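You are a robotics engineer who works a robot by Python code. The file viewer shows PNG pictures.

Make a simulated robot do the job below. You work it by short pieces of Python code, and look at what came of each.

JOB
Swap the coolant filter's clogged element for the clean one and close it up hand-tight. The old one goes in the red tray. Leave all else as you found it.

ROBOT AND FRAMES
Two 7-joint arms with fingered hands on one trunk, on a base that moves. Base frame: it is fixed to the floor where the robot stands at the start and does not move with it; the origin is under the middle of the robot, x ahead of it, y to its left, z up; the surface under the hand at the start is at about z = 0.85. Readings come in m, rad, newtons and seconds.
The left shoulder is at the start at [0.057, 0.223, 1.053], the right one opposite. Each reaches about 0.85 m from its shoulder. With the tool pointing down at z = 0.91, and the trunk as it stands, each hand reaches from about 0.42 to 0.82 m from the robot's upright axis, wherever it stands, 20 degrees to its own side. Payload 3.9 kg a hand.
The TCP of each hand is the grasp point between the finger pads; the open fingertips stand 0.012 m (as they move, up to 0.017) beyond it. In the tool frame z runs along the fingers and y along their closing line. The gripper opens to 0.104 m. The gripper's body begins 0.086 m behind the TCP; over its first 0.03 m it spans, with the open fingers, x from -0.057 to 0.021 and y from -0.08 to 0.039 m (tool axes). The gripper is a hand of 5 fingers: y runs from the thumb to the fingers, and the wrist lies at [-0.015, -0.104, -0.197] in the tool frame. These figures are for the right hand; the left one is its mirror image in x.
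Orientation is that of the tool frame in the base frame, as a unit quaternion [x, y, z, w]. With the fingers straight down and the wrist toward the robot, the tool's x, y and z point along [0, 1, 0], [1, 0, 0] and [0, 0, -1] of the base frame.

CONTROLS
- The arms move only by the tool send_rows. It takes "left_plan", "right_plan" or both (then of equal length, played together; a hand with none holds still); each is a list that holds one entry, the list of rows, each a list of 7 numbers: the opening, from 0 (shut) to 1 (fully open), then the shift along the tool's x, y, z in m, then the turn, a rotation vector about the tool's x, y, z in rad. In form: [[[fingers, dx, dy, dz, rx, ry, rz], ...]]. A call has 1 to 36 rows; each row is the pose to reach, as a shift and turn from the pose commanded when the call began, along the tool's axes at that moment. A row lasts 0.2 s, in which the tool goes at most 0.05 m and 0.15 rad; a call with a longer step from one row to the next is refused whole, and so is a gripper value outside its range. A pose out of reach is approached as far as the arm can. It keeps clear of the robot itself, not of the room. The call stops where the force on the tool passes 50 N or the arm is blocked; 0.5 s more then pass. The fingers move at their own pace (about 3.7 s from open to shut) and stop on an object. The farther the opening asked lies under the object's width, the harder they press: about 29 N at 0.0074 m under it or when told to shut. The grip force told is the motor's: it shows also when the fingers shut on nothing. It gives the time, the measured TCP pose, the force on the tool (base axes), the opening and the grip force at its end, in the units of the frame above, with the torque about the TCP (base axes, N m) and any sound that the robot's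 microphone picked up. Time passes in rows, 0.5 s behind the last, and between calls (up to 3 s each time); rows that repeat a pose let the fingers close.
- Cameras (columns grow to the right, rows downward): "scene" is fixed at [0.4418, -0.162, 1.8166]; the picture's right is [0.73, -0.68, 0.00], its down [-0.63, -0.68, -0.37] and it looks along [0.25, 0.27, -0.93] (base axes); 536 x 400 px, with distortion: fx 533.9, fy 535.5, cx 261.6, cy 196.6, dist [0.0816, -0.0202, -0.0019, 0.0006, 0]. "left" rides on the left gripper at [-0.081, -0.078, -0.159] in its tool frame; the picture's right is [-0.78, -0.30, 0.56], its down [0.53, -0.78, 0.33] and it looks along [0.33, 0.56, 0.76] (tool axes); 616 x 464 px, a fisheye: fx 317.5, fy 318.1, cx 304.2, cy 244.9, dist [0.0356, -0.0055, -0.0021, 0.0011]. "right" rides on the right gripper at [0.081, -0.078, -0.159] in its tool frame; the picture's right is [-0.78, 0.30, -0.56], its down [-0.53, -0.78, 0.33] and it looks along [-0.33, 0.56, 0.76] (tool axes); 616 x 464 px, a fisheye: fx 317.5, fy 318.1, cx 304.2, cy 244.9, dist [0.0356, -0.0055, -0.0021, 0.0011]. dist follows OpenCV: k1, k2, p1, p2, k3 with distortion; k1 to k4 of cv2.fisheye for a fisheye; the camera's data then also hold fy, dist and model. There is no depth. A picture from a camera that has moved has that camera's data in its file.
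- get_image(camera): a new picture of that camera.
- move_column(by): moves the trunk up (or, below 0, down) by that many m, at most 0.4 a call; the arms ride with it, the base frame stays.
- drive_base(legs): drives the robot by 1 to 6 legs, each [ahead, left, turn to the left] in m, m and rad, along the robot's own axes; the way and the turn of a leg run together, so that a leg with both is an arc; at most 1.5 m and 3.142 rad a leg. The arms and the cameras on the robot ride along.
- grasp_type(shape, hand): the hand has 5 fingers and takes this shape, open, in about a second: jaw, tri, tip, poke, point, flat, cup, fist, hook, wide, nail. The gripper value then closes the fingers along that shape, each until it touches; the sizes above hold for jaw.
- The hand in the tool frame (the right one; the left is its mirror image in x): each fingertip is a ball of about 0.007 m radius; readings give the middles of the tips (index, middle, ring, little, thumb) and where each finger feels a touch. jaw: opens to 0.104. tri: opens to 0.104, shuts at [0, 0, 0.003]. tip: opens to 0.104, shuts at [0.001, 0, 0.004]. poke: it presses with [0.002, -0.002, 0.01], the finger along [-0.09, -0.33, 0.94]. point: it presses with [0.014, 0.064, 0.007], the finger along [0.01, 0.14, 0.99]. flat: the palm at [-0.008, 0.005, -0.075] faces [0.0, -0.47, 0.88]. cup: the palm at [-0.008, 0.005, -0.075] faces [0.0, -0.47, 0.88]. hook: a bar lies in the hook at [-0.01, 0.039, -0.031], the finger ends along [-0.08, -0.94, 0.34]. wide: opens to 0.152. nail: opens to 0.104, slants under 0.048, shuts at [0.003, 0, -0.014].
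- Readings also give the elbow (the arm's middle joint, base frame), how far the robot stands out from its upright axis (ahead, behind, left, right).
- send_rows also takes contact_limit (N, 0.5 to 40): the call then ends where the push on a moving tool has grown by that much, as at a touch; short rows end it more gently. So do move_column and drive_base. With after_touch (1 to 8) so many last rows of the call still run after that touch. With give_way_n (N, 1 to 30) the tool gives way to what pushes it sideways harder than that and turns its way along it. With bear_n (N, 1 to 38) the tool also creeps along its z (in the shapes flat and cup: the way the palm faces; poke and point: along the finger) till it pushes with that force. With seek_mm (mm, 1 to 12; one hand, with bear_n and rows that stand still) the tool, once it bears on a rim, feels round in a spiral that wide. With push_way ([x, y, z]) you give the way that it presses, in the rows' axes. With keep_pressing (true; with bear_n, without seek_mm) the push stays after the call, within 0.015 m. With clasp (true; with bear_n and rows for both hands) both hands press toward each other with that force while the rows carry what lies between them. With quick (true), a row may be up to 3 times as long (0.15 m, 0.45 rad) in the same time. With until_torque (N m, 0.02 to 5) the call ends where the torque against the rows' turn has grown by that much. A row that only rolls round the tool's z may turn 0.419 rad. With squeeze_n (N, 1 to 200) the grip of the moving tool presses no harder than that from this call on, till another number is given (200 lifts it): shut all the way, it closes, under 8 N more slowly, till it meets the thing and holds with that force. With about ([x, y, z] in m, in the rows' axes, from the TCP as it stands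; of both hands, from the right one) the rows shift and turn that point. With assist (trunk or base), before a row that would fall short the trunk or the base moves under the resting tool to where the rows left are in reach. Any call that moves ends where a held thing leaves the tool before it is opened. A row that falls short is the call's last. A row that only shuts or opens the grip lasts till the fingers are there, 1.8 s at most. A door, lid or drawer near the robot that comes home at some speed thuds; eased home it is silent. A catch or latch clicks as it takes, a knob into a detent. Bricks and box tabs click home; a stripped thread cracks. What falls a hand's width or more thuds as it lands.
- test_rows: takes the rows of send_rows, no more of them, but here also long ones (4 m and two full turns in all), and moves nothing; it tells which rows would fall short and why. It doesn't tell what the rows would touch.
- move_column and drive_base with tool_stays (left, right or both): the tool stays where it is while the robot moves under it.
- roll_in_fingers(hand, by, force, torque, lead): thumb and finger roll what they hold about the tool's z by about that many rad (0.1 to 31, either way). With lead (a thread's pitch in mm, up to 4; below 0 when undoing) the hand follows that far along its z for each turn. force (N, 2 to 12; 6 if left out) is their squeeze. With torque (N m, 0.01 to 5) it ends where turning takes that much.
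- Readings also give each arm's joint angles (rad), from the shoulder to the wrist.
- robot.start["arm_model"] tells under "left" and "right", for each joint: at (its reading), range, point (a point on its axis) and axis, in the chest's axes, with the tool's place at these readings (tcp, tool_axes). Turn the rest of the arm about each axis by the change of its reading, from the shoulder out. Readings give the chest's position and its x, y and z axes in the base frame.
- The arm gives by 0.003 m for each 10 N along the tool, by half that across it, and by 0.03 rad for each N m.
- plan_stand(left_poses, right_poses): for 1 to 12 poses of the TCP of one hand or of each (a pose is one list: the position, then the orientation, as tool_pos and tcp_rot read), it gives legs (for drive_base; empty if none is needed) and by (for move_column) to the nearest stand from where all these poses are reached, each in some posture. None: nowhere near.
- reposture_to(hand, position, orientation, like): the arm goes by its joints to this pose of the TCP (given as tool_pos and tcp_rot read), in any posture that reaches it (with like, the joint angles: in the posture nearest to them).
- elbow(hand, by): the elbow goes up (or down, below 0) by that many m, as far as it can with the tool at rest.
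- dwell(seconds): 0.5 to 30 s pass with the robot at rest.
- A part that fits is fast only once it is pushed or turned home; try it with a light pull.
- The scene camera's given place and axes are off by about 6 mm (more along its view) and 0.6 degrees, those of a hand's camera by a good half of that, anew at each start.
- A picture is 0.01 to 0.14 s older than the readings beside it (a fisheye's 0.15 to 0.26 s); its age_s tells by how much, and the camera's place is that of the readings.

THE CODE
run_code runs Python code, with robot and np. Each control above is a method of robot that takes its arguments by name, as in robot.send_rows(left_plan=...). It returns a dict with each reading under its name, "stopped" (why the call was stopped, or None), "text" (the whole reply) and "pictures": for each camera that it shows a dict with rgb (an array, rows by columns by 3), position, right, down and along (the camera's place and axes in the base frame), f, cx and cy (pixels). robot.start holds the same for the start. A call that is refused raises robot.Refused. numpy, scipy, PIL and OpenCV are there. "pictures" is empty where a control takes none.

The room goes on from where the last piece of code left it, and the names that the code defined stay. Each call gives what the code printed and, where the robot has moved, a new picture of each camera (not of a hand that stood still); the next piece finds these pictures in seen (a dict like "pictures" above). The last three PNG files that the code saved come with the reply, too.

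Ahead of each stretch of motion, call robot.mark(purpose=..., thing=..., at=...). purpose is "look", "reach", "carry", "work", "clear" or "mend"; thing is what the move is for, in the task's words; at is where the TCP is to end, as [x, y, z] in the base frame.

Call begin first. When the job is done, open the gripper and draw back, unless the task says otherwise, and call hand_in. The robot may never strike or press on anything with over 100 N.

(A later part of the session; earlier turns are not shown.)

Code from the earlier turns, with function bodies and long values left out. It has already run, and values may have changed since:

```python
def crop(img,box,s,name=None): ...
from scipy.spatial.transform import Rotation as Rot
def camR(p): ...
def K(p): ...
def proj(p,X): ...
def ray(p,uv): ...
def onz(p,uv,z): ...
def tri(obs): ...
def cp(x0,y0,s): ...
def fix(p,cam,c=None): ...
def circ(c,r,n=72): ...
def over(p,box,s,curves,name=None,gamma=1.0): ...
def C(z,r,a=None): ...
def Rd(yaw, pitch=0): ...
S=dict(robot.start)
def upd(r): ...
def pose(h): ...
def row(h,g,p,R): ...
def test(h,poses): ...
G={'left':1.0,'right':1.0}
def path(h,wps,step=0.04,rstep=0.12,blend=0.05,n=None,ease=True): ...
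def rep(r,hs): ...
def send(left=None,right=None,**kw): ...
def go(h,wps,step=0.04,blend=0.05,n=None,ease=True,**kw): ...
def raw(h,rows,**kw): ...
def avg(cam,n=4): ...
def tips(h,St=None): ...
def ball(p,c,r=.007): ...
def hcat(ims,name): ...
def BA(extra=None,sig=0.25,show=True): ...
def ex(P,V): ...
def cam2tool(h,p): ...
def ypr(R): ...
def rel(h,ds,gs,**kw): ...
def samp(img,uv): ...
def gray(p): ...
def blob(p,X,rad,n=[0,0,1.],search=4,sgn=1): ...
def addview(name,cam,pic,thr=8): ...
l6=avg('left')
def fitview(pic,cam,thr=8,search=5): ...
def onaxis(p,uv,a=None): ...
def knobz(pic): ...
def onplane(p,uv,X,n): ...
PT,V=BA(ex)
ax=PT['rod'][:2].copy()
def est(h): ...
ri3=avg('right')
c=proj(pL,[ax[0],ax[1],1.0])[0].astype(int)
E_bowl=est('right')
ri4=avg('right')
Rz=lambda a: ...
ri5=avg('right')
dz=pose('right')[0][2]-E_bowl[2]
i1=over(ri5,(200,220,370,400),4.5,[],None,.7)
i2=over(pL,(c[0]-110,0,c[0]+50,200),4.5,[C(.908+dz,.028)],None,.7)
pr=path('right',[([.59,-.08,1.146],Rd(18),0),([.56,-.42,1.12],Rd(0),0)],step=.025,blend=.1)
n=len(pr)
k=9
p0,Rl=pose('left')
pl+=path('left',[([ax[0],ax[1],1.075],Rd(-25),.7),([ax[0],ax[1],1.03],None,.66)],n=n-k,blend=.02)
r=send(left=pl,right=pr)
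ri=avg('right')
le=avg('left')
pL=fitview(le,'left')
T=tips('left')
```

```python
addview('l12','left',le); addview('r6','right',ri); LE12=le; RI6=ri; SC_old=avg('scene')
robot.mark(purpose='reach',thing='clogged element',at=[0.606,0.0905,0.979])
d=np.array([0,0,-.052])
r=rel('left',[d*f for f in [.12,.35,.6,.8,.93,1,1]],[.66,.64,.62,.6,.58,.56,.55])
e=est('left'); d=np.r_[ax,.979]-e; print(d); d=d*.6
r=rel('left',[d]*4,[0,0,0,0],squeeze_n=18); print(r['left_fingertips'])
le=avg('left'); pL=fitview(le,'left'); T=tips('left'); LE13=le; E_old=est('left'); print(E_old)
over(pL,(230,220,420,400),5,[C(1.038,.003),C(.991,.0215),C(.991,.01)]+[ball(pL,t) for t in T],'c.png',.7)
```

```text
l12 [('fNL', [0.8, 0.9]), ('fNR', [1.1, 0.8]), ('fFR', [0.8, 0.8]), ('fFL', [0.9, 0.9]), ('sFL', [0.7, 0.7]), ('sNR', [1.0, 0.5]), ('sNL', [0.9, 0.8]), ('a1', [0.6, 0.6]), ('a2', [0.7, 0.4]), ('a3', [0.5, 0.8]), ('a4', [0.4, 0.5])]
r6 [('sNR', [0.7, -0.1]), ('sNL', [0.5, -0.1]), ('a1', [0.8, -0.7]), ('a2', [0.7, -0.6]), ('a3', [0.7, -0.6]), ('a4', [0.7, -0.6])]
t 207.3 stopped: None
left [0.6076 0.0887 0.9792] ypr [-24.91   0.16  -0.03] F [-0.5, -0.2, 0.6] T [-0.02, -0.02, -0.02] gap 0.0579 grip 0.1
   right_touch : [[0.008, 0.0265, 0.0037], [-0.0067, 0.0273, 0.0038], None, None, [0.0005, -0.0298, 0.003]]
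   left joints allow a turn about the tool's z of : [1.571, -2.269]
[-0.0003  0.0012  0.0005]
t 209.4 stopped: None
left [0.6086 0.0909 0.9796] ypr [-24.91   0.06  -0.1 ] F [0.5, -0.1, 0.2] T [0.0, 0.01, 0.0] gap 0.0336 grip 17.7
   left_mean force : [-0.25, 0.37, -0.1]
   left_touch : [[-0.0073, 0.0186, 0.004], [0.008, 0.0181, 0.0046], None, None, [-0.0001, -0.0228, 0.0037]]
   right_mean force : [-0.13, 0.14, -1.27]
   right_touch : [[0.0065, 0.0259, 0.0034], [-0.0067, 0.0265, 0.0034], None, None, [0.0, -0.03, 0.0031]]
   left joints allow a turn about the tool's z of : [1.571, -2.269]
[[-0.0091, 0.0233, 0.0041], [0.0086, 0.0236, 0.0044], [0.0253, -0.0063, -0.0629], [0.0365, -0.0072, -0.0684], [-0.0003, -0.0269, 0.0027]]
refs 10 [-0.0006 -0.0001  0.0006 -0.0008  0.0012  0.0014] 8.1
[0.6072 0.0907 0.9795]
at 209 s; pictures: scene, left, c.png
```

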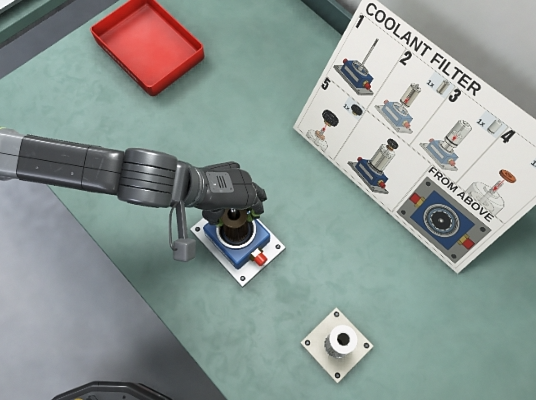

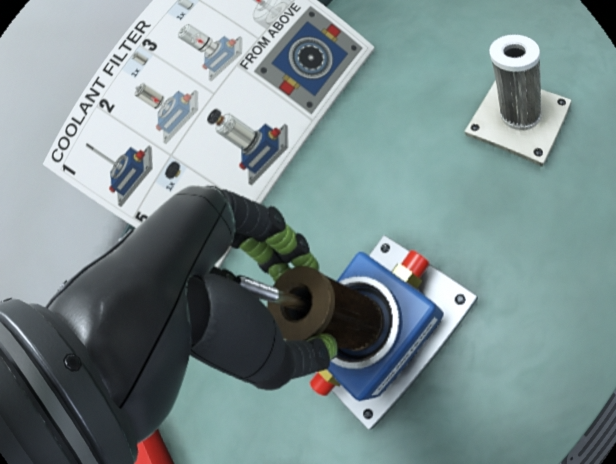

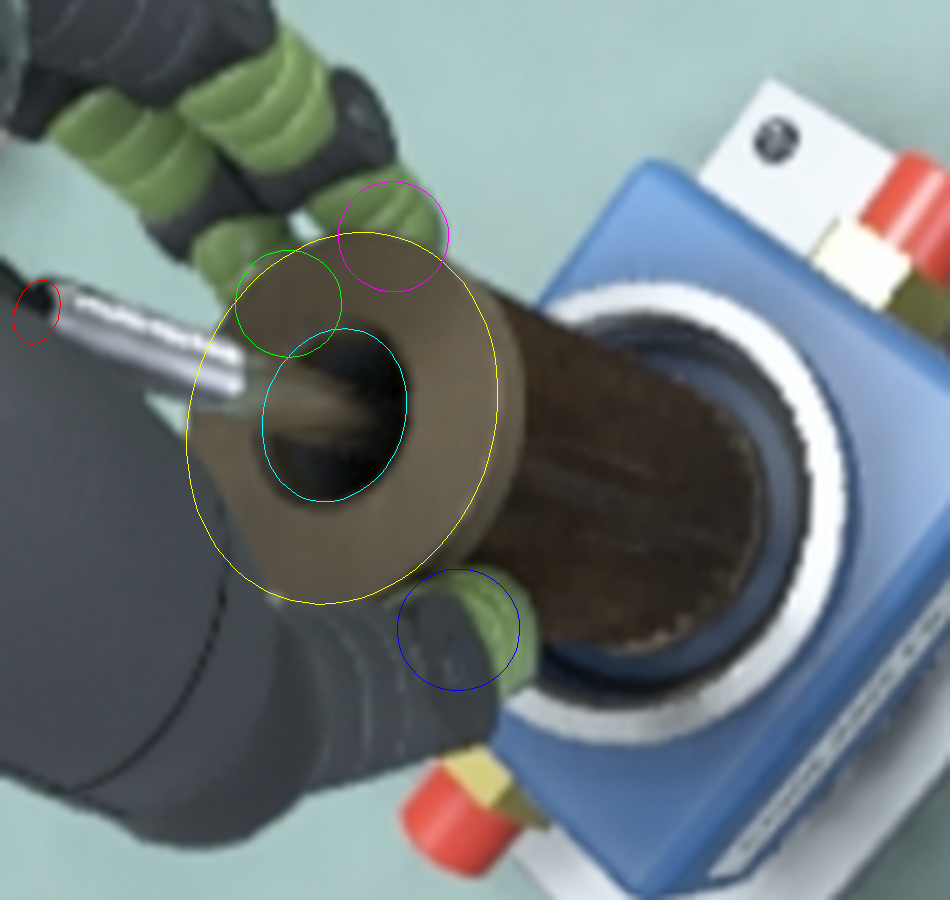

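```python
robot.mark(purpose='carry',thing='clogged element',at=[0.72,0.49,0.925])
r=rel('left',[[0,0,z] for z in [.002,.004,.007,.010,.014,.019]],0,contact_limit=25)
le=avg('left'); over(le,(230,220,420,400),5,[],'c.png',.7)
for x,y,yaw in [(.72,.49,10),(.72,.49,25),(.715,.485,20),(.73,.50,20)]:
    print(x,y,yaw,test('left',[([.606,.091,1.13],Rd(-25)),([.64,.40,1.0],Rd(yaw)),([x,y,.985],Rd(yaw)),([x,y,.925],Rd(yaw))]).split('\n')[0])
    print('   low only',test('left',[([.64,.40,.93],Rd(yaw)),([x,y,.925],Rd(yaw))]).split('\n')[0])
p=fix(l6,'left')
def rect(x0,x1,y0,y1,z): 
    P=np.array([[x0,y0,z],[x1,y0,z],[x1,y1,z],[x0,y1,z],[x0,y0,z]]); return np.concatenate([np.linspace(P[i],P[i+1],10) for i in range(4)])
cur=[rect(.679,.829,.439,.639,.893),rect(.682,.826,.442,.636,.851)]
hcat([over(V['l6'],(225,55,355,165),5,cur),over(V['r2'],(85,0,235,100),5,cur)],'b.png')
```

```text
t 211.2 stopped: None
left [0.608  0.0905 0.9986] ypr [-24.91   0.16  -0.03] F [0.1, 0.2, -0.7] T [0.02, -0.01, -0.01] gap 0.0334 grip 17.8
   left_touch : [[-0.0071, 0.0194, 0.0041], [0.0081, 0.0189, 0.0035], None, None, [0.0006, -0.0226, 0.0032]]
   right_touch : [[0.0082, 0.0276, 0.0039], [-0.0069, 0.0267, 0.0036], None, None, [0.0018, -0.0304, 0.0025]]
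   left joints allow a turn about the tool's z of : [1.571, -2.094]
0.72 0.49 10 every row is in reach
   low only every row is in reach
0.72 0.49 25 every row is in reach
   low only every row is in reach
0.715 0.485 20 every row is in reach
   low only every row is in reach
0.73 0.5 20 left hand would fall short: row 3 (row 3: the arm is stretched; short by 0.006 m and 0.0 rad; another posture of the arm reaches the last pose; with assist the robot looks for a place from which the rows are in reach)
   low only every row is in reach
at 211 s; pictures: scene, left, c.png, b.png
```

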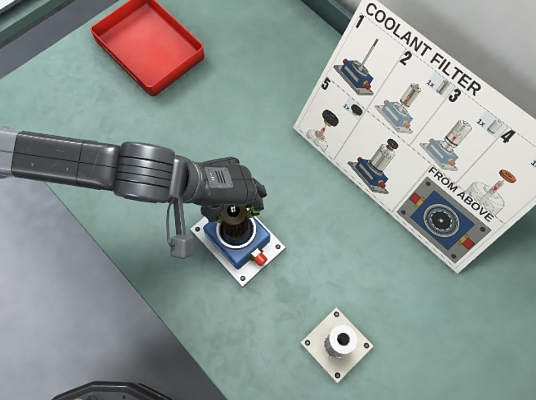

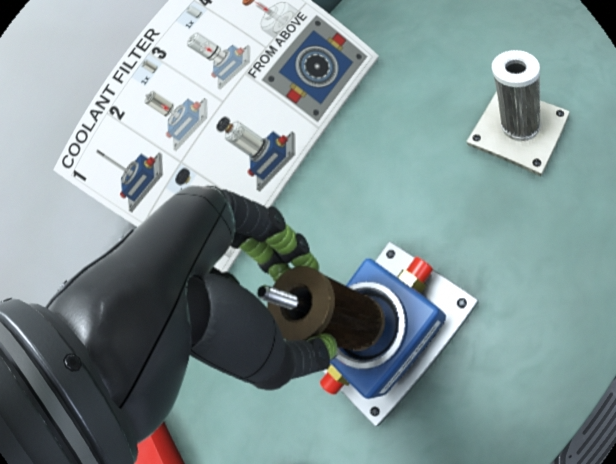

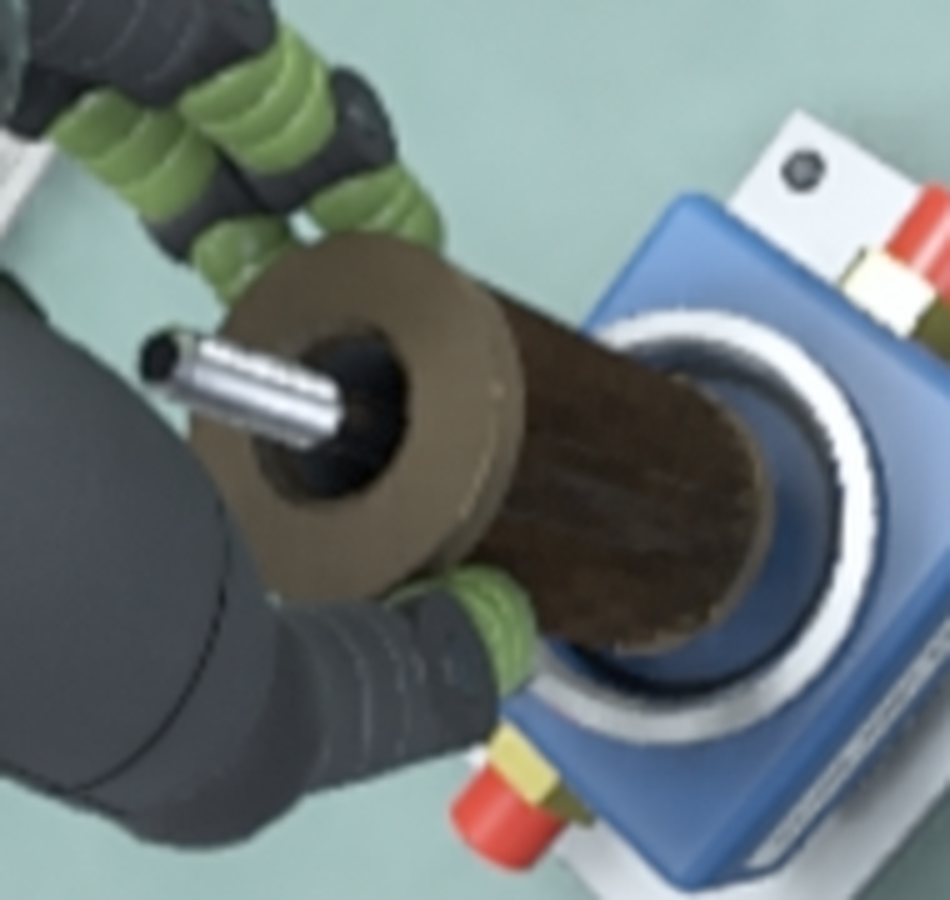

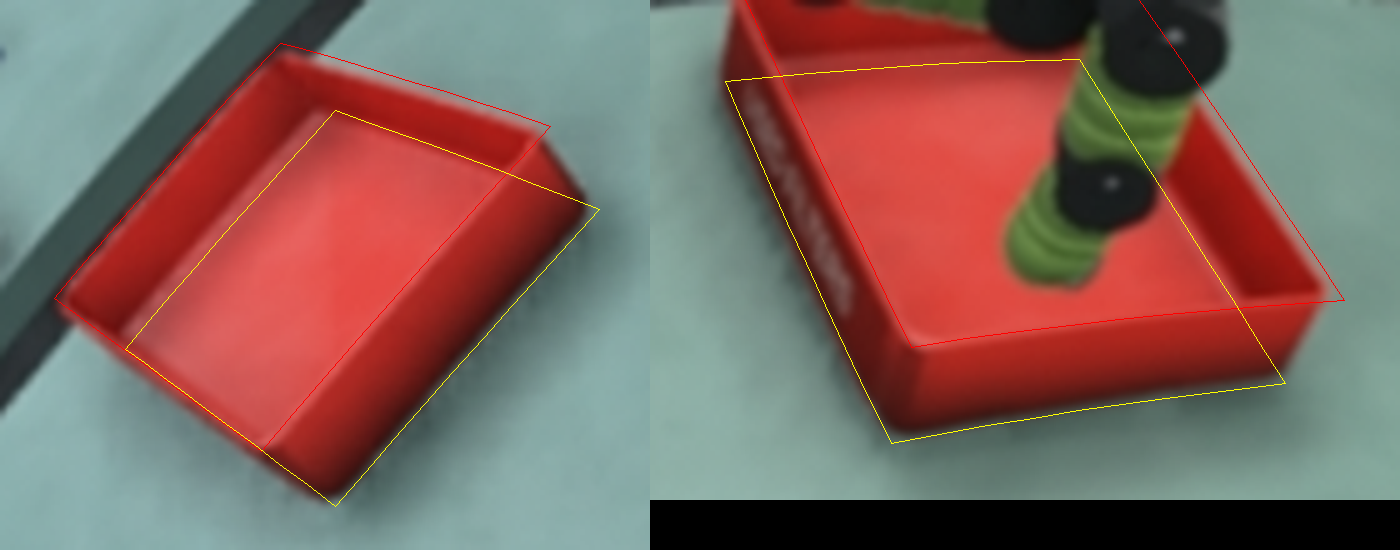

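```python
p0,Rl=pose('left')
r=go('left',[(p0+[0,0,.13],None,0)],step=.02)
le=avg('left'); pL=fitview(le,'left'); dz=pose('left')[0][2]-E_old[2]; LE_oldup=le; E_oldup=est('left')
i1=over(pL,(250,240,430,390),4,[C(1.038,.003),C(.909+dz,.0215)],None,.7)
assert not r['stopped'] and dz>.14
r=go('left',[([.612,.16,1.13],Rd(-18),0),([.65,.38,1.04],Rd(8),0),([.714,.482,.985],Rd(18),0),([.723,.494,.942],Rd(18),0)],step=.035,blend=.025)
le=avg('left'); hcat([i1,over(le,(250,220,450,400),4,[],None,.8)],'c.png')
sc=avg('scene'); crop(sc['rgb'],(195,190,285,280),9,'b.png')
```

```text
t 213.4 stopped: None
left [0.6053 0.0904 1.1287] ypr [-24.91   0.06  -0.1 ] F [-0.3, -0.4, -1.8] T [-0.05, 0.02, -0.01] gap 0.0334 grip 17.8
   left_touch : [[-0.0071, 0.0192, 0.0039], [0.0079, 0.0193, 0.0036], None, None, [-0.0002, -0.0231, 0.0032]]
   right_touch : [[0.0081, 0.027, 0.0036], [-0.0073, 0.0272, 0.0041], None, None, [0.0008, -0.0301, 0.0034]]
   left joints allow a turn about the tool's z of : [1.047, -1.745]
refs 11 [ 0.0004  0.0003  0.0004  0.0013  0.0003 -0.0006] 5.5
t 217.8 stopped: None
left [0.7272 0.4942 0.9412] ypr [17.57 -0.37  0.27] F [0.1, -0.3, -1.6] T [0.01, 0.02, 0.01] gap 0.0339 grip 18.1
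   left_touch : [[-0.0059, 0.0197, 0.0042], [0.0075, 0.0185, 0.004], None, None, [-0.0004, -0.0228, 0.0033]]
   right_touch : [[0.0068, 0.0266, 0.0045], [-0.0069, 0.0275, 0.0032], None, None, [0.0017, -0.0298, 0.0033]]
   left joints allow a turn about the tool's z of : [0.175, -0.524]
at 218 s; pictures: scene, left, c.png, b.png
```

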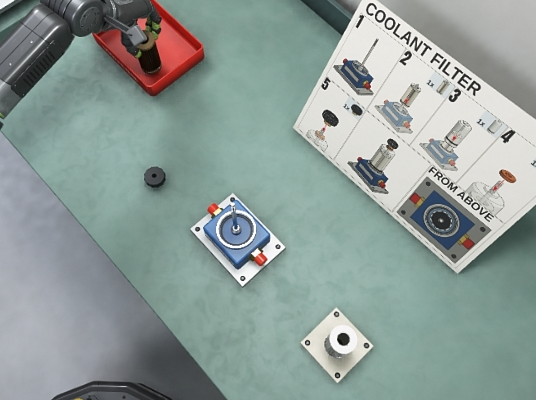

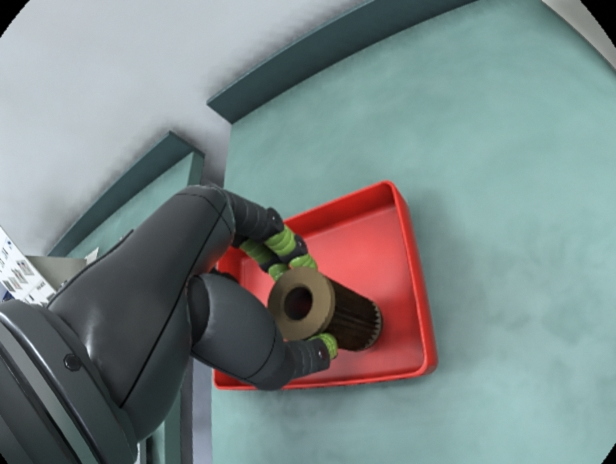

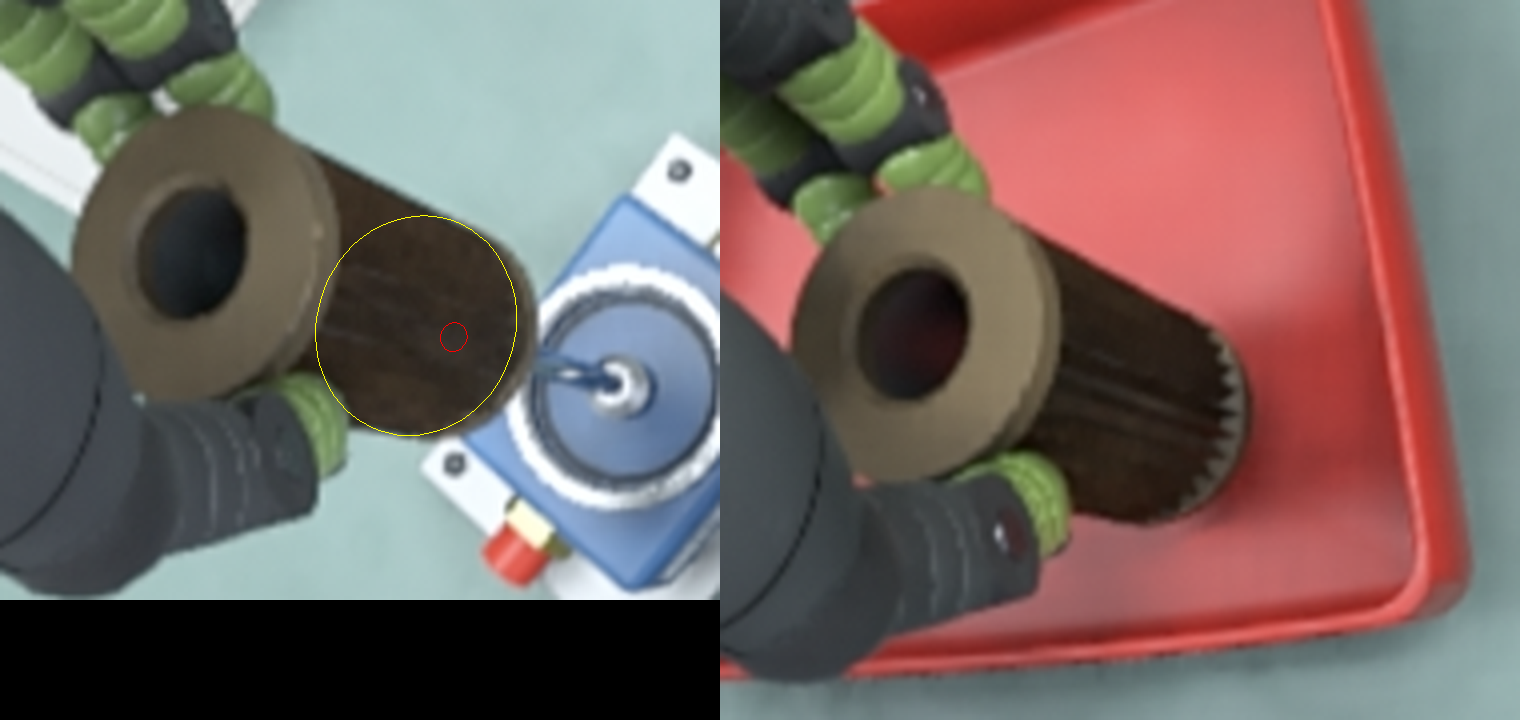

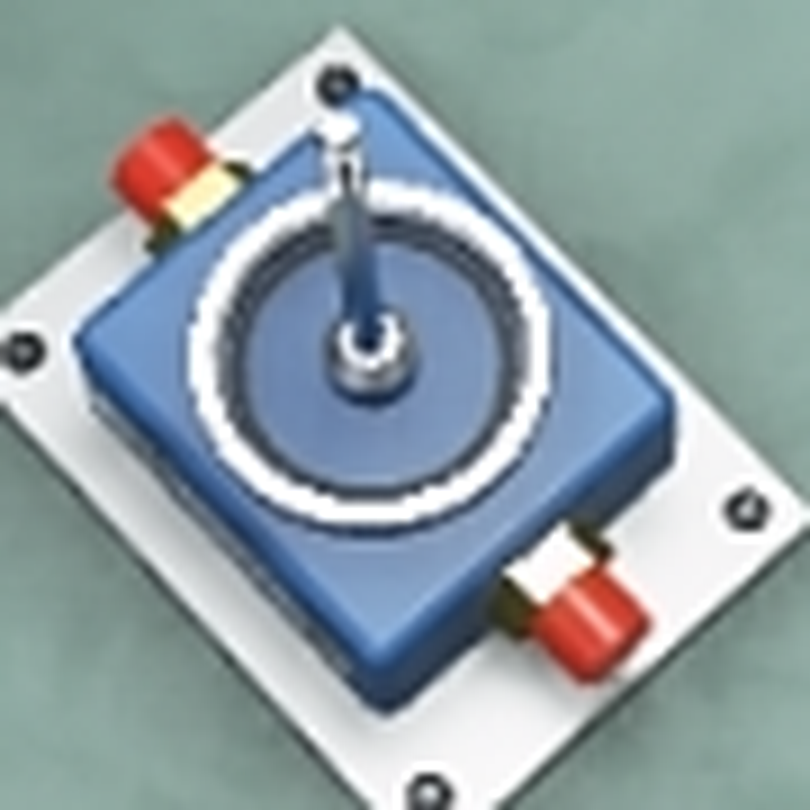

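```python
r=rel('left',[[0,0,-z] for z in [.004,.007,.009,.011,.013,.015,.017,.019,.021,.023]],0,contact_limit=3)
le=avg('left'); over(le,(250,220,450,400),4,[],'c.png',.8)
```

```text
t 220.0 stopped: stopped in row 9 (left hand): the force on the tool changed by as much as was asked; the commanded pose now lies on the row's line, as far along as the tool got
left [0.7256 0.4933 0.9287] ypr [17.82 -0.09  0.07] F [-0.8, 0.1, 1.7] T [-0.05, 0.02, 0.04] gap 0.0326 grip 18.2
   left_touch : [[-0.0066, 0.0187, 0.0039], [0.0081, 0.0193, 0.004], None, None, [0.0015, -0.0225, 0.0029]]
   right_touch : [[0.007, 0.0268, 0.0039], [-0.0068, 0.0265, 0.004], None, None, [0.0005, -0.0305, 0.0027]]
   left joints allow a turn about the tool's z of : [0.175, -0.698]
   stopped in row 9 (left hand) : the force on the tool changed by as much as was asked; the commanded pose now lies on the row's line, as far along as the tool got
at 220 s; pictures: scene, left, c.png
```

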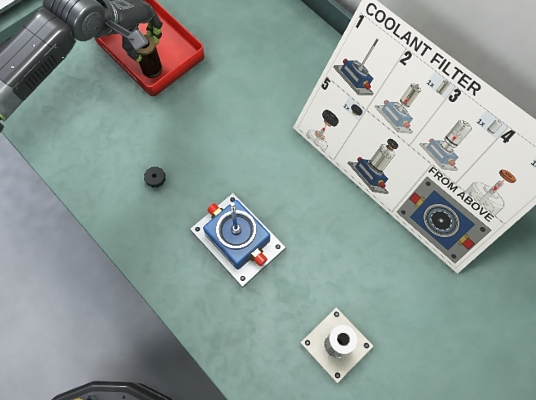

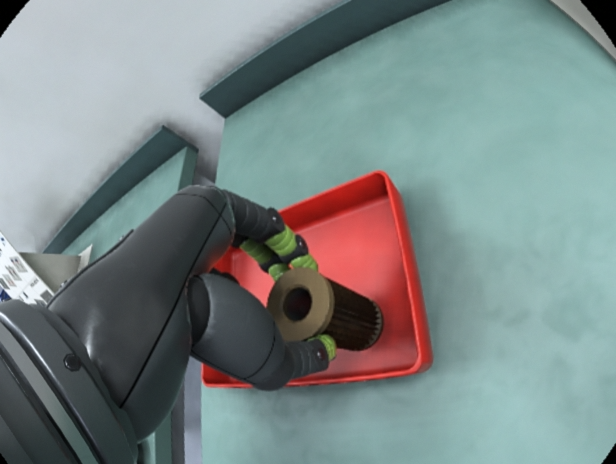

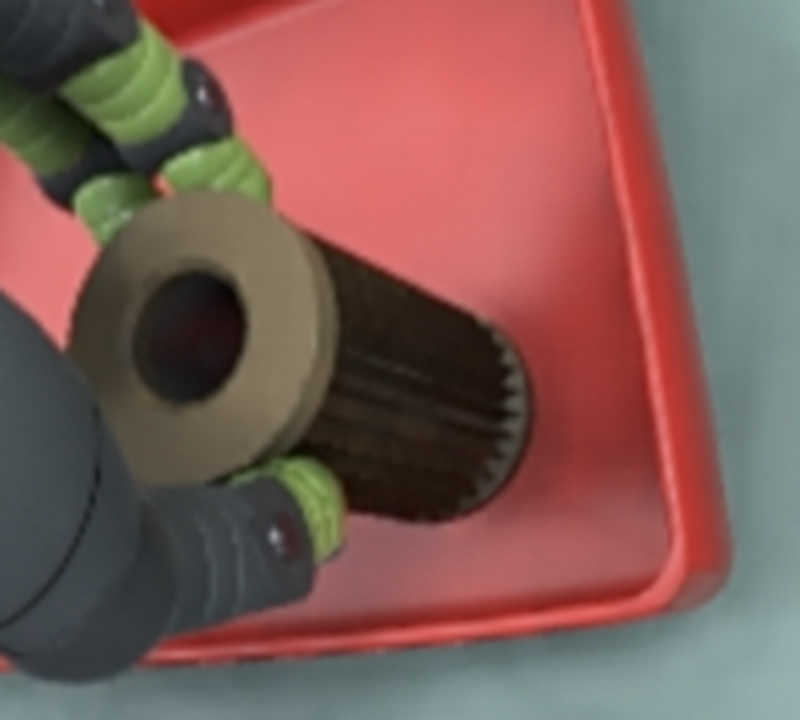

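```python
PT,V=BA(ex,show=False); ax=PT['rod'][:2].copy(); zk=PT['knob'][2]; print(PT['rod'],PT['el'])
ae=PT['el'][:2].copy(); ze=PT['el'][2]
robot.mark(purpose='clear',thing='clogged element',at=[0.722,0.491,0.975])
r=rel('left',[[0,0,0],[0,0,.005],[-.001,-.001,.02],[-.002,-.002,.036],[-.004,-.003,.048]],[.62,.64,.66,.66,.66])
robot.mark(purpose='reach',thing='clean element',at=[float(ae[0]),float(ae[1]),0.931])
pl=path('left',[([.69,.45,1.01],Rd(12),.66),([.62,.2,1.10],Rd(-12),.66),([.605,-.05,1.10],Rd(-30),.66),([ae[0],ae[1],1.03],Rd(-35),.66),([ae[0],ae[1],.975],None,.66)],step=.042,blend=.05)
t=robot.test_rows(left_plan=[[row('left',*x) for x in pl]])['text']; print(t)
assert t.startswith('every')
r=send(left=pl)
le=avg('left'); pL=fitview(le,'left'); T=tips('left'); ri=avg('right')
hcat([over(ri,(200,220,370,400),4.5,[],None,.7),over(pL,(250,220,420,400),4.5,[C(ze,.0215,ae),C(ze,.01,ae)]+[ball(pL,t) for t in T],None,.9)],'c.png'); print(est('left'))
```

```text
cost 100.60758411338074 210
[[-0.0006  0.0006 -0.0019  0.0031  0.004   0.0002]
 [ 0.0011 -0.0023  0.0002  0.0047 -0.0029  0.002 ]
 [ 0.0007 -0.0007  0.0042  0.001  -0.0029  0.002 ]]
[[-0.      0.     -0.      0.0003  0.0003  0.    ]
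 [ 0.0003 -0.     -0.      0.0008 -0.0001 -0.0006]
 [ 0.0003  0.0002  0.0002  0.0009 -0.001   0.0011]
 [ 0.0002 -0.0001  0.0003  0.0008 -0.0002 -0.0001]
 [-0.0001  0.0004 -0.0002  0.0012 -0.0011 -0.0014]
 [ 0.0001  0.0002 -0.0002  0.0008 -0.0018  0.0005]
 [-0.0001 -0.0001  0.     -0.0007  0.0011 -0.    ]
 [-0.0002 -0.0004  0.0003 -0.0018  0.0002  0.0001]
 [-0.0002 -0.0002 -0.0001  0.0003  0.0013  0.0002]
 [ 0.0001  0.0004 -0.0005  0.0008 -0.002   0.0006]
 [-0.     -0.0001 -0.0001 -0.0015 -0.0004  0.0003]
 [-0.0002 -0.0003  0.0002 -0.0015  0.0013 -0.0002]
 [-0.0002 -0.0001  0.0002  0.0015  0.0012  0.0004]]
[0.6061 0.0905 1.0382] [ 0.6046 -0.1695  0.9424]
t 223.2 stopped: None
left [0.7236 0.4904 0.9754] ypr [17.73  0.07  0.09] F [0.4, 0.3, -0.3] T [0.02, 0.02, 0.04] gap 0.0698 grip 0.0
   right_touch : [[0.0075, 0.0265, 0.004], [-0.0074, 0.0263, 0.0037], None, None, [0.0012, -0.03, 0.0031]]
   left joints allow a turn about the tool's z of : [0.175, -0.524]
every row is in reach
left fingertips at the last pose, as now bent (base frame): [[0.633, -0.199, 0.97], [0.643, -0.185, 0.97], [0.613, -0.144, 1.03], [0.617, -0.134, 1.036], [0.57, -0.145, 0.971]]
t 228.5 stopped: None
left [ 0.6063 -0.1679  0.9707] ypr [-34.82   0.05   0.15] F [0.0, 0.4, 0.4] T [-0.02, -0.01, 0.01] gap 0.0698 grip 0.0
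   right_touch : [[0.0068, 0.0271, 0.0046], [-0.0069, 0.0272, 0.0039], None, None, [0.0003, -0.028, 0.003]]
   left joints allow a turn about the tool's z of : [0.698, -0.698]
refs 3 [-0.0002  0.0004  0.0002  0.0019  0.0027  0.0015] 3.2
[ 0.6052 -0.1678  0.9706]
at 229 s; pictures: scene, left, c.png
```

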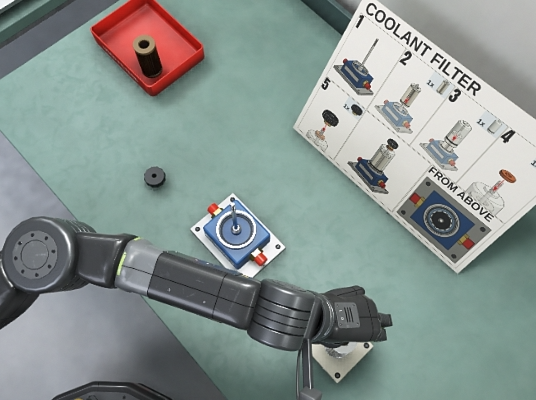

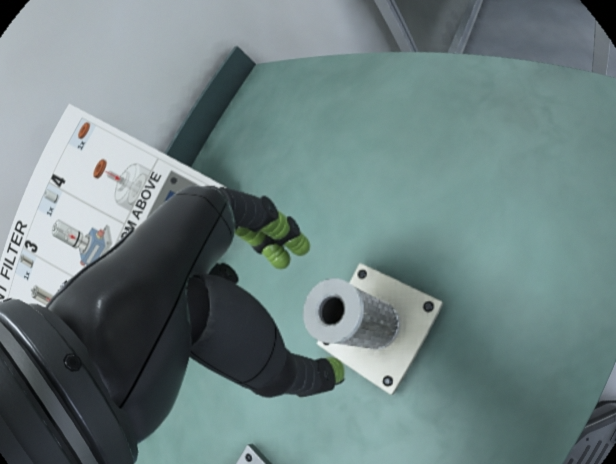

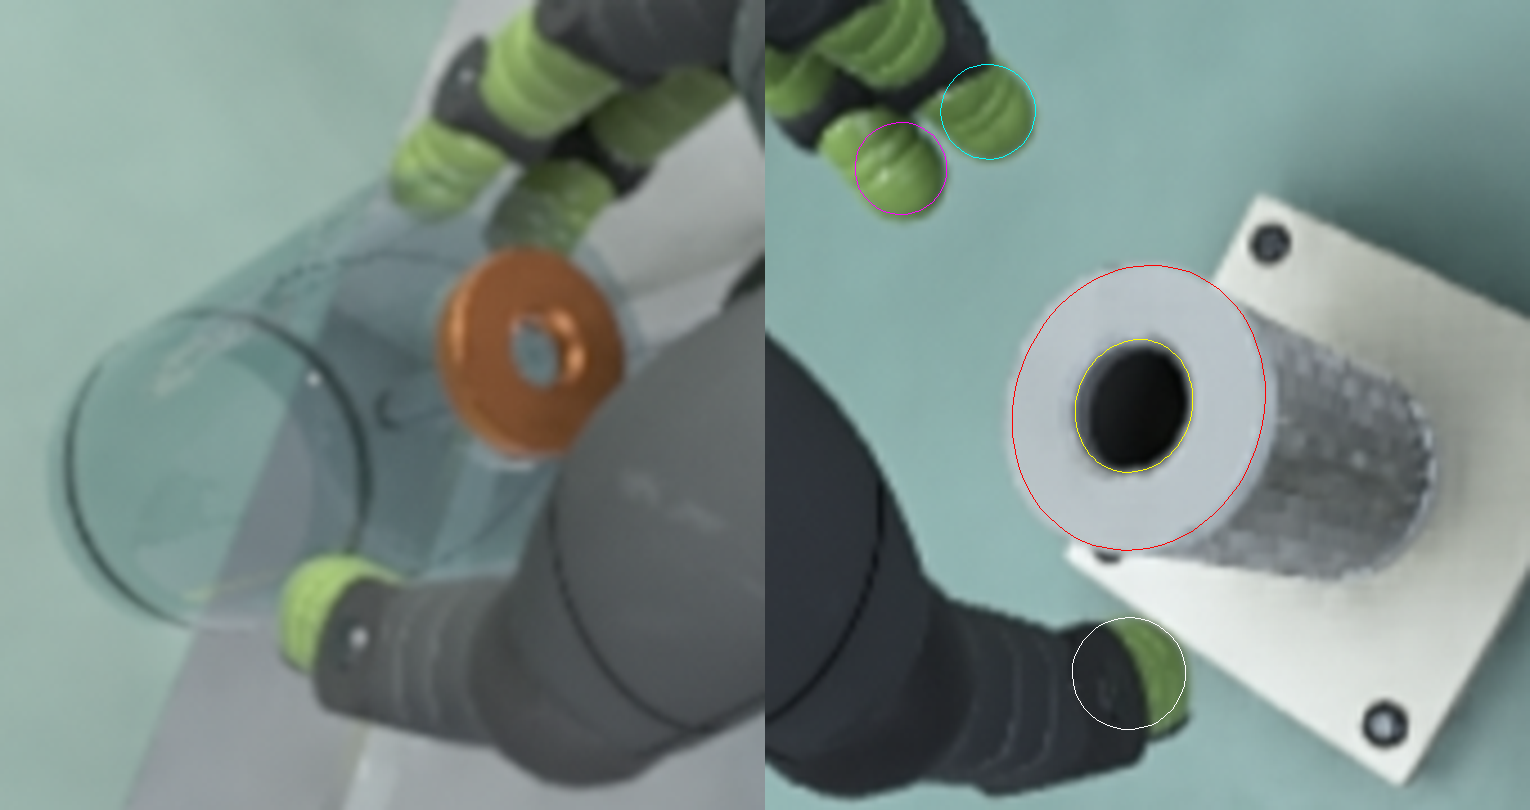

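```python
e=est('left'); d=np.r_[ae,.931]-e; print(d); d[2]-=.002
r=rel('left',[d*f for f in [.15,.42,.7,.9,1,1]],[.66,.63,.6,.58,.56,.55])
e=est('left'); d=np.r_[ae,.931]-e; print(d); d=d*.6
r=rel('left',[d]*4,[0,0,0,0],squeeze_n=18); print(r['left_fingertips'])
le=avg('left'); LE_new0=le; E_new0=est('left'); print(E_new0); pL=fitview(le,'left')
i1=over(pL,(250,240,430,390),4,[C(ze,.0215,ae),C(ze,.01,ae),C(.857,.0215,ae)],None,.9)
robot.mark(purpose='carry',thing='clean element',at=[0.606,0.0905,0.979])
r=rel('left',[[0,0,z] for z in [.002,.005,.009,.014,.019,.024]],0,contact_limit=20)
le=avg('left'); hcat([i1,over(le,(250,240,430,390),4,[],None,.9)],'c.png')
```

```text
[-0.0006 -0.0016 -0.0396]
t 230.2 stopped: None
left [ 0.6048 -0.1708  0.9319] ypr [-34.82   0.05   0.15] F [0.5, 0.0, 0.5] T [-0.02, -0.01, 0.0] gap 0.0583 grip 0.1
   right_touch : [[0.0074, 0.0271, 0.0038], [-0.0067, 0.0264, 0.003], None, None, [-0.0001, -0.0294, 0.0034]]
   left joints allow a turn about the tool's z of : [0.873, -0.698]
[ 0.0004  0.0014 -0.0001]
t 232.6 stopped: None
left [ 0.6049 -0.1707  0.9321] ypr [-34.82  -0.11   0.2 ] F [0.5, -0.2, -0.2] T [-0.02, 0.0, 0.01] gap 0.0344 grip 16.2
   left_mean force : [0.59, 0.1, 0.18]
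   left_touch : [[-0.0076, 0.0192, 0.0033], [0.0065, 0.0181, 0.0039], None, None, [-0.0006, -0.0225, 0.0028]]
   right_mean force : [0.07, -0.08, -1.05]
   right_touch : [[0.0071, 0.0274, 0.0041], [-0.007, 0.027, 0.003], None, None, [0.0006, -0.0289, 0.0036]]
   left joints allow a turn about the tool's z of : [0.873, -0.698]
[[-0.0092, 0.0233, 0.0043], [0.0092, 0.0217, 0.0047], [0.0254, -0.0061, -0.0637], [0.0372, -0.0053, -0.0696], [-0.0006, -0.028, 0.003]]
[ 0.6043 -0.1708  0.9314]
refs 3 [-0.0005  0.0013 -0.0006  0.0037  0.0058 -0.0004] 12.3
t 234.3 stopped: None
left [ 0.6049 -0.1692  0.9547] ypr [-34.82  -0.11   0.2 ] F [-0.1, 0.6, -1.2] T [0.0, 0.02, 0.01] gap 0.033 grip 18.0
   left_touch : [[-0.0087, 0.0179, 0.0047], [0.0075, 0.0183, 0.0036], None, None, [-0.0014, -0.0229, 0.0035]]
   right_touch : [[0.0072, 0.0265, 0.0044], [-0.0073, 0.027, 0.0038], None, None, [-0.0012, -0.029, 0.0035]]
   left joints allow a turn about the tool's z of : [0.873, -0.698]
at 234 s; pictures: scene, left, c.png
```

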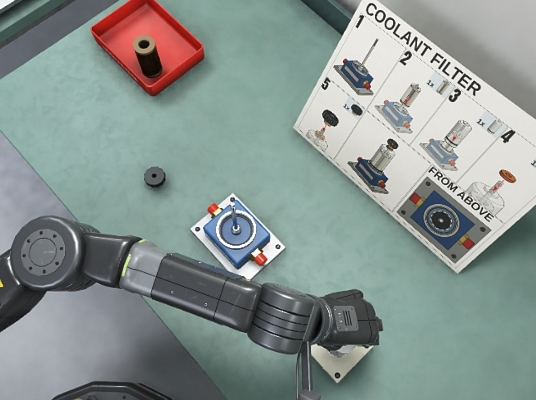

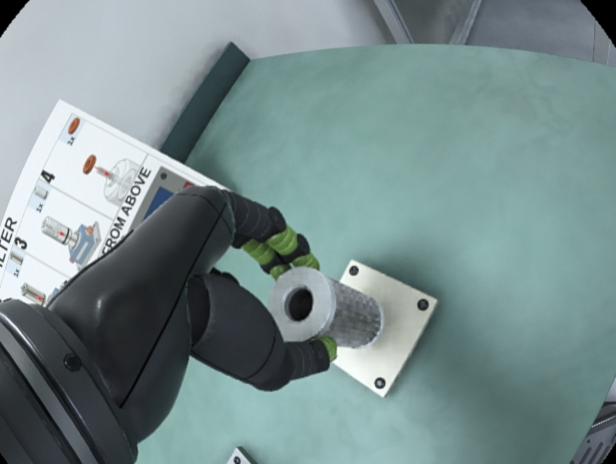

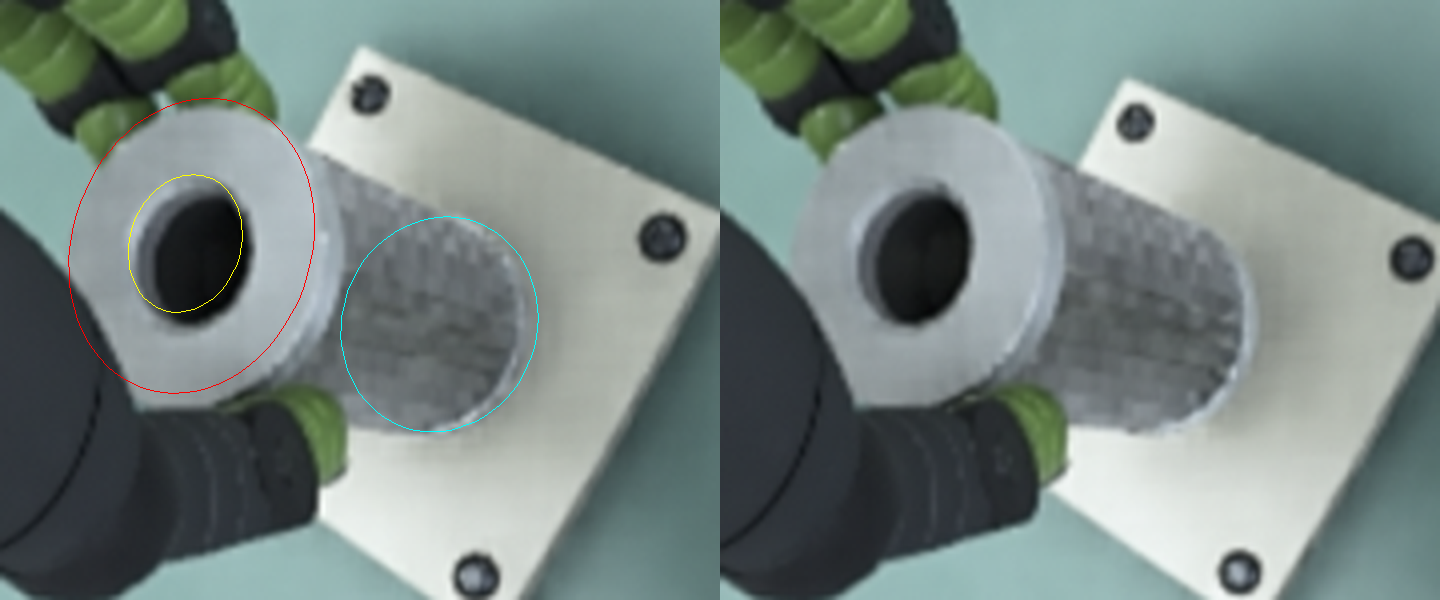

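```python
p0,Rl=pose('left')
pl=path('left',[([p0[0],p0[1],1.07],None,0),([.605,-.05,1.14],Rd(-30),0),([ax[0]+.0005,ax[1],1.14],Rd(-25),0),([ax[0]+.0005,ax[1],1.124],None,0)],step=.028,blend=.04)
pl.append(pl[-1])
t=robot.test_rows(left_plan=[[row('left',*x) for x in pl]])['text']; print(t)
assert t.startswith('every')
r=send(left=pl)
le=avg('left'); pL=fitview(le,'left'); e=est('left'); print(e,E_oldup); sc=avg('scene'); ri=avg('right')
zt=e[2]+.0112
cur=[C(1.038,.003),C(zt,.0218),C(zt,.01),C(zt-.085,.0218)]
hcat([over(pL,(250,240,430,390),4.5,cur,None,.9),over(fix(sc,'scene'),(200,170,270,250),8,cur)],'c.png')
```

```text
every row is in reach
left fingertips at the last pose, as now bent (base frame): [[0.623, 0.072, 1.121], [0.629, 0.088, 1.121], [0.613, 0.114, 1.191], [0.617, 0.126, 1.195], [0.58, 0.102, 1.122]]
t 238.3 stopped: None
left [0.6044 0.0892 1.1279] ypr [-25.     0.04   0.16] F [0.6, -0.3, -1.2] T [-0.01, 0.01, -0.02] gap 0.0325 grip 17.8
   left_touch : [[-0.0087, 0.0195, 0.0039], [0.0072, 0.019, 0.0036], None, None, [-0.0021, -0.0225, 0.0028]]
   right_touch : [[0.007, 0.0269, 0.0035], [-0.0065, 0.0272, 0.0038], None, None, [0.0001, -0.0302, 0.0028]]
   left joints allow a turn about the tool's z of : [1.047, -1.745]
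refs 11 [ 0.0001 -0.0006  0.0007 -0.0028 -0.0007 -0.003 ] 9.4
[0.6037 0.0898 1.1274] [0.6053 0.0901 1.1274]
at 238 s; pictures: scene, left, c.png
```

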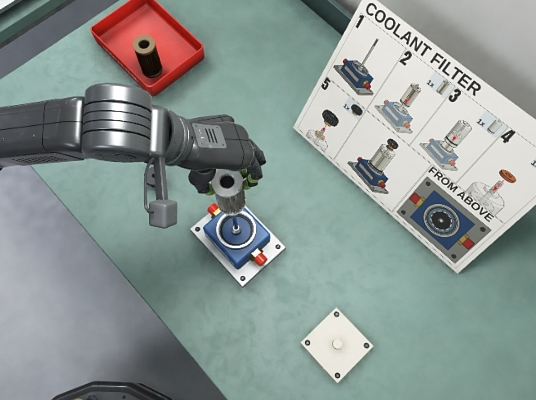

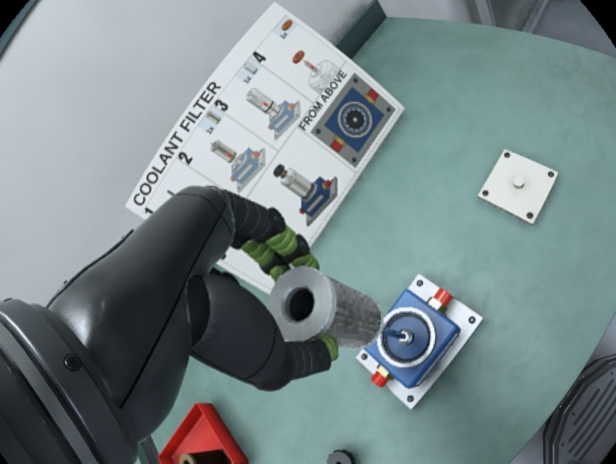

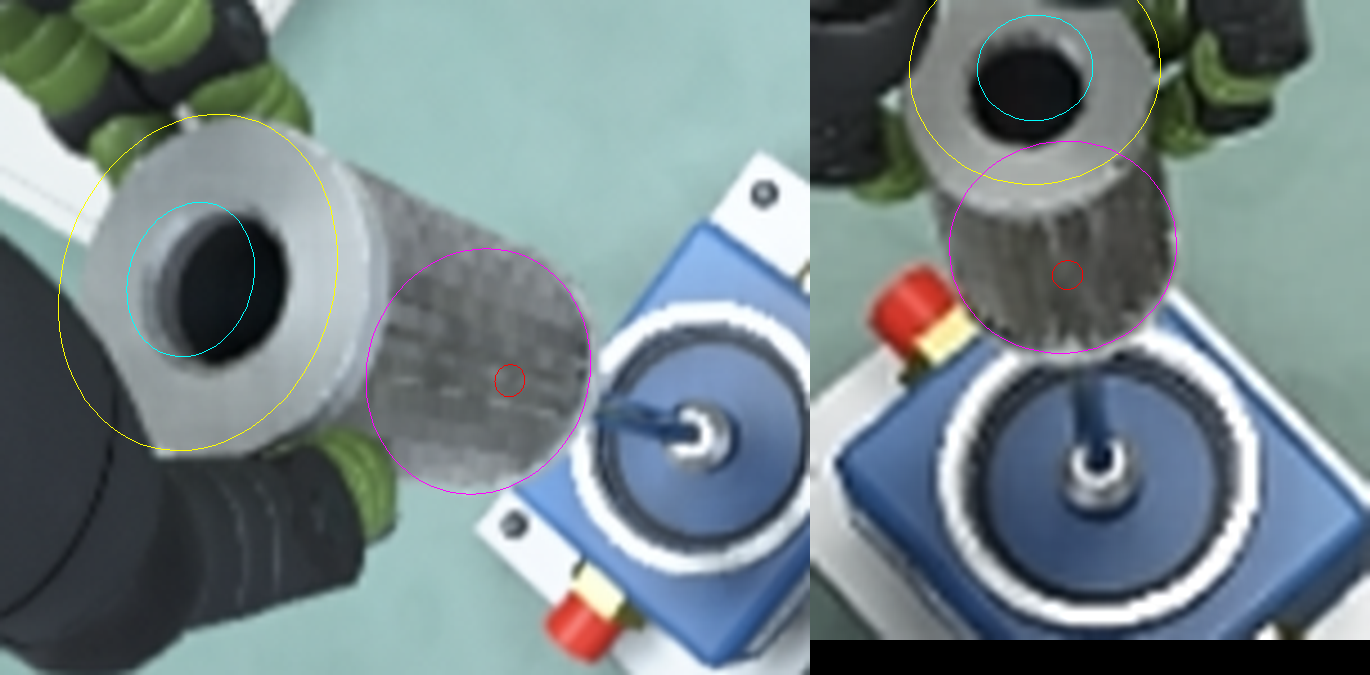

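```python
r=rel('left',[[0.0005*f,0.0003*f,-.028*f] for f in [.2,.4,.6,.8,1]],0,contact_limit=4)
assert not r['stopped']
p0,_=pose('left')
r=go('left',[([p0[0],p0[1],1.003],None,0)],step=.015)
le=avg('left'); pL=fitview(le,'left'); e=est('left'); print(e,E_old); sc=avg('scene')
zt=e[2]+.0112
cur=[C(1.038,.003),C(zt,.0218),C(zt,.01),C(zt-.085,.0218)]
hcat([over(pL,(250,240,430,390),4.5,cur,None,.9),over(fix(sc,'scene'),(200,180,270,260),8,cur)],'c.png')
```

```text
t 239.9 stopped: None
left [0.6065 0.0923 1.0978] ypr [-25.     0.04   0.16] F [0.2, 0.4, -1.4] T [-0.02, 0.0, 0.02] gap 0.0323 grip 18.1
   left_touch : [[-0.0081, 0.0177, 0.0037], [0.0062, 0.0178, 0.0043], None, None, [-0.0011, -0.0226, 0.0032]]
   right_touch : [[0.0066, 0.0268, 0.0039], [-0.008, 0.0268, 0.004], None, None, [-0.0005, -0.0296, 0.0028]]
   left joints allow a turn about the tool's z of : [1.222, -1.92]
t 242.0 stopped: None
left [0.6051 0.0914 1.0018] ypr [-25.     0.04   0.16] F [0.5, 0.0, -0.9] T [-0.01, 0.01, 0.0] gap 0.0323 grip 18.0
   left_touch : [[-0.0081, 0.0179, 0.0036], [0.0071, 0.0176, 0.0033], None, None, [-0.0012, -0.0228, 0.003]]
   right_touch : [[0.0071, 0.0274, 0.004], [-0.0066, 0.0271, 0.0043], None, None, [0.0, -0.0305, 0.0032]]
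   left joints allow a turn about the tool's z of : [1.571, -2.094]
refs 10 [-0.0013 -0.0005 -0.0009 -0.0021  0.0019  0.0021] 11.1
[0.6044 0.0912 1.0017] [0.6072 0.0907 0.9795]
at 242 s; pictures: scene, left, c.png
```

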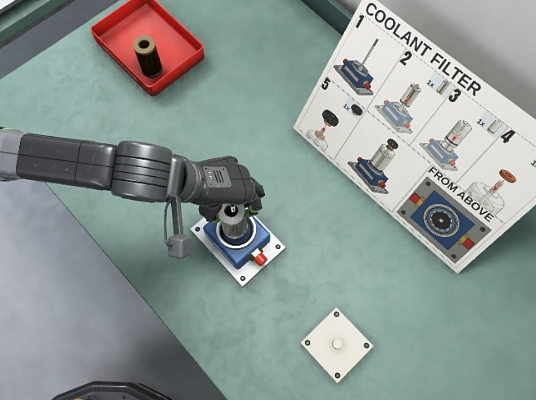

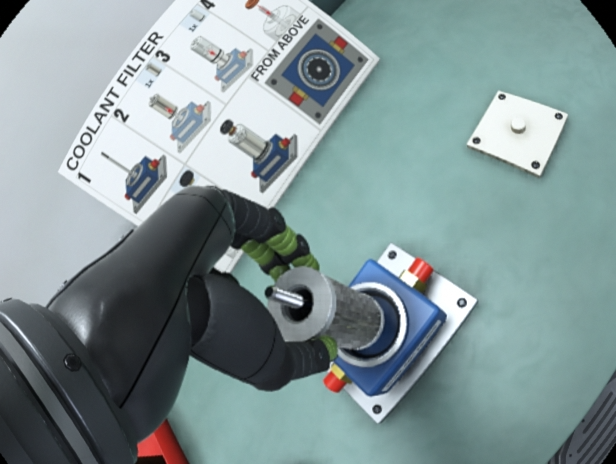

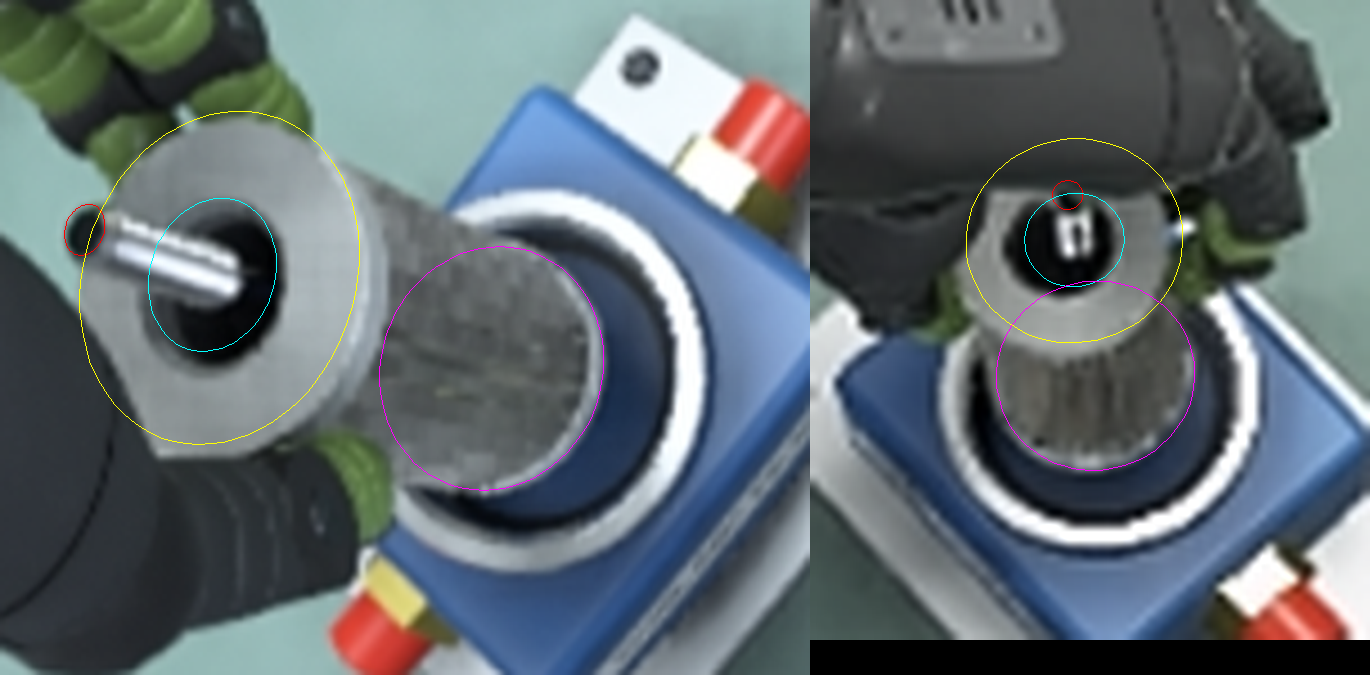

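```python
robot.mark(purpose='work',thing='clean element',at=[0.606,0.0905,0.979])
r=rel('left',[[min(z/.015,1)*.001,0,-z] for z in [.005,.009,.013,.016,.019,.021,.023,.025,.027,.029]],0,contact_limit=10)
le=avg('left'); pL=fitview(le,'left'); e=est('left'); print(e,E_old); sc=avg('scene')
zt=.991
cur=[C(1.038,.003),C(zt,.0218),C(zt,.01),C(zt-.085,.0218)]
hcat([over(pL,(230,240,430,390),4,cur,None,.9),over(fitview(LE13,'left'),(230,240,430,390),4,cur,None,.7)],'c.png')
```

```text
t 244.2 stopped: None
left [0.6074 0.0891 0.9779] ypr [-25.01  -0.32   0.07] F [1.5, 0.5, 7.8] T [0.05, 0.05, -0.02] gap 0.0325 grip 18.3
   left_touch : [[-0.0082, 0.0173, 0.0039], [0.0067, 0.0185, 0.0045], None, None, [-0.0003, -0.0231, 0.0036]]
   right_touch : [[0.0073, 0.0272, 0.0041], [-0.0068, 0.0274, 0.0037], None, None, [0.0002, -0.0297, 0.0035]]
   left joints allow a turn about the tool's z of : [1.571, -2.269]
refs 10 [-0.0003  0.0004 -0.0008 -0.0008  0.0005  0.0001] 4.7
[0.6068 0.0899 0.9775] [0.6072 0.0907 0.9795]
refs 10 [-0.0004 -0.      0.0006 -0.0008  0.0008  0.0016] 5.2
at 244 s; pictures: scene, left, c.png
```

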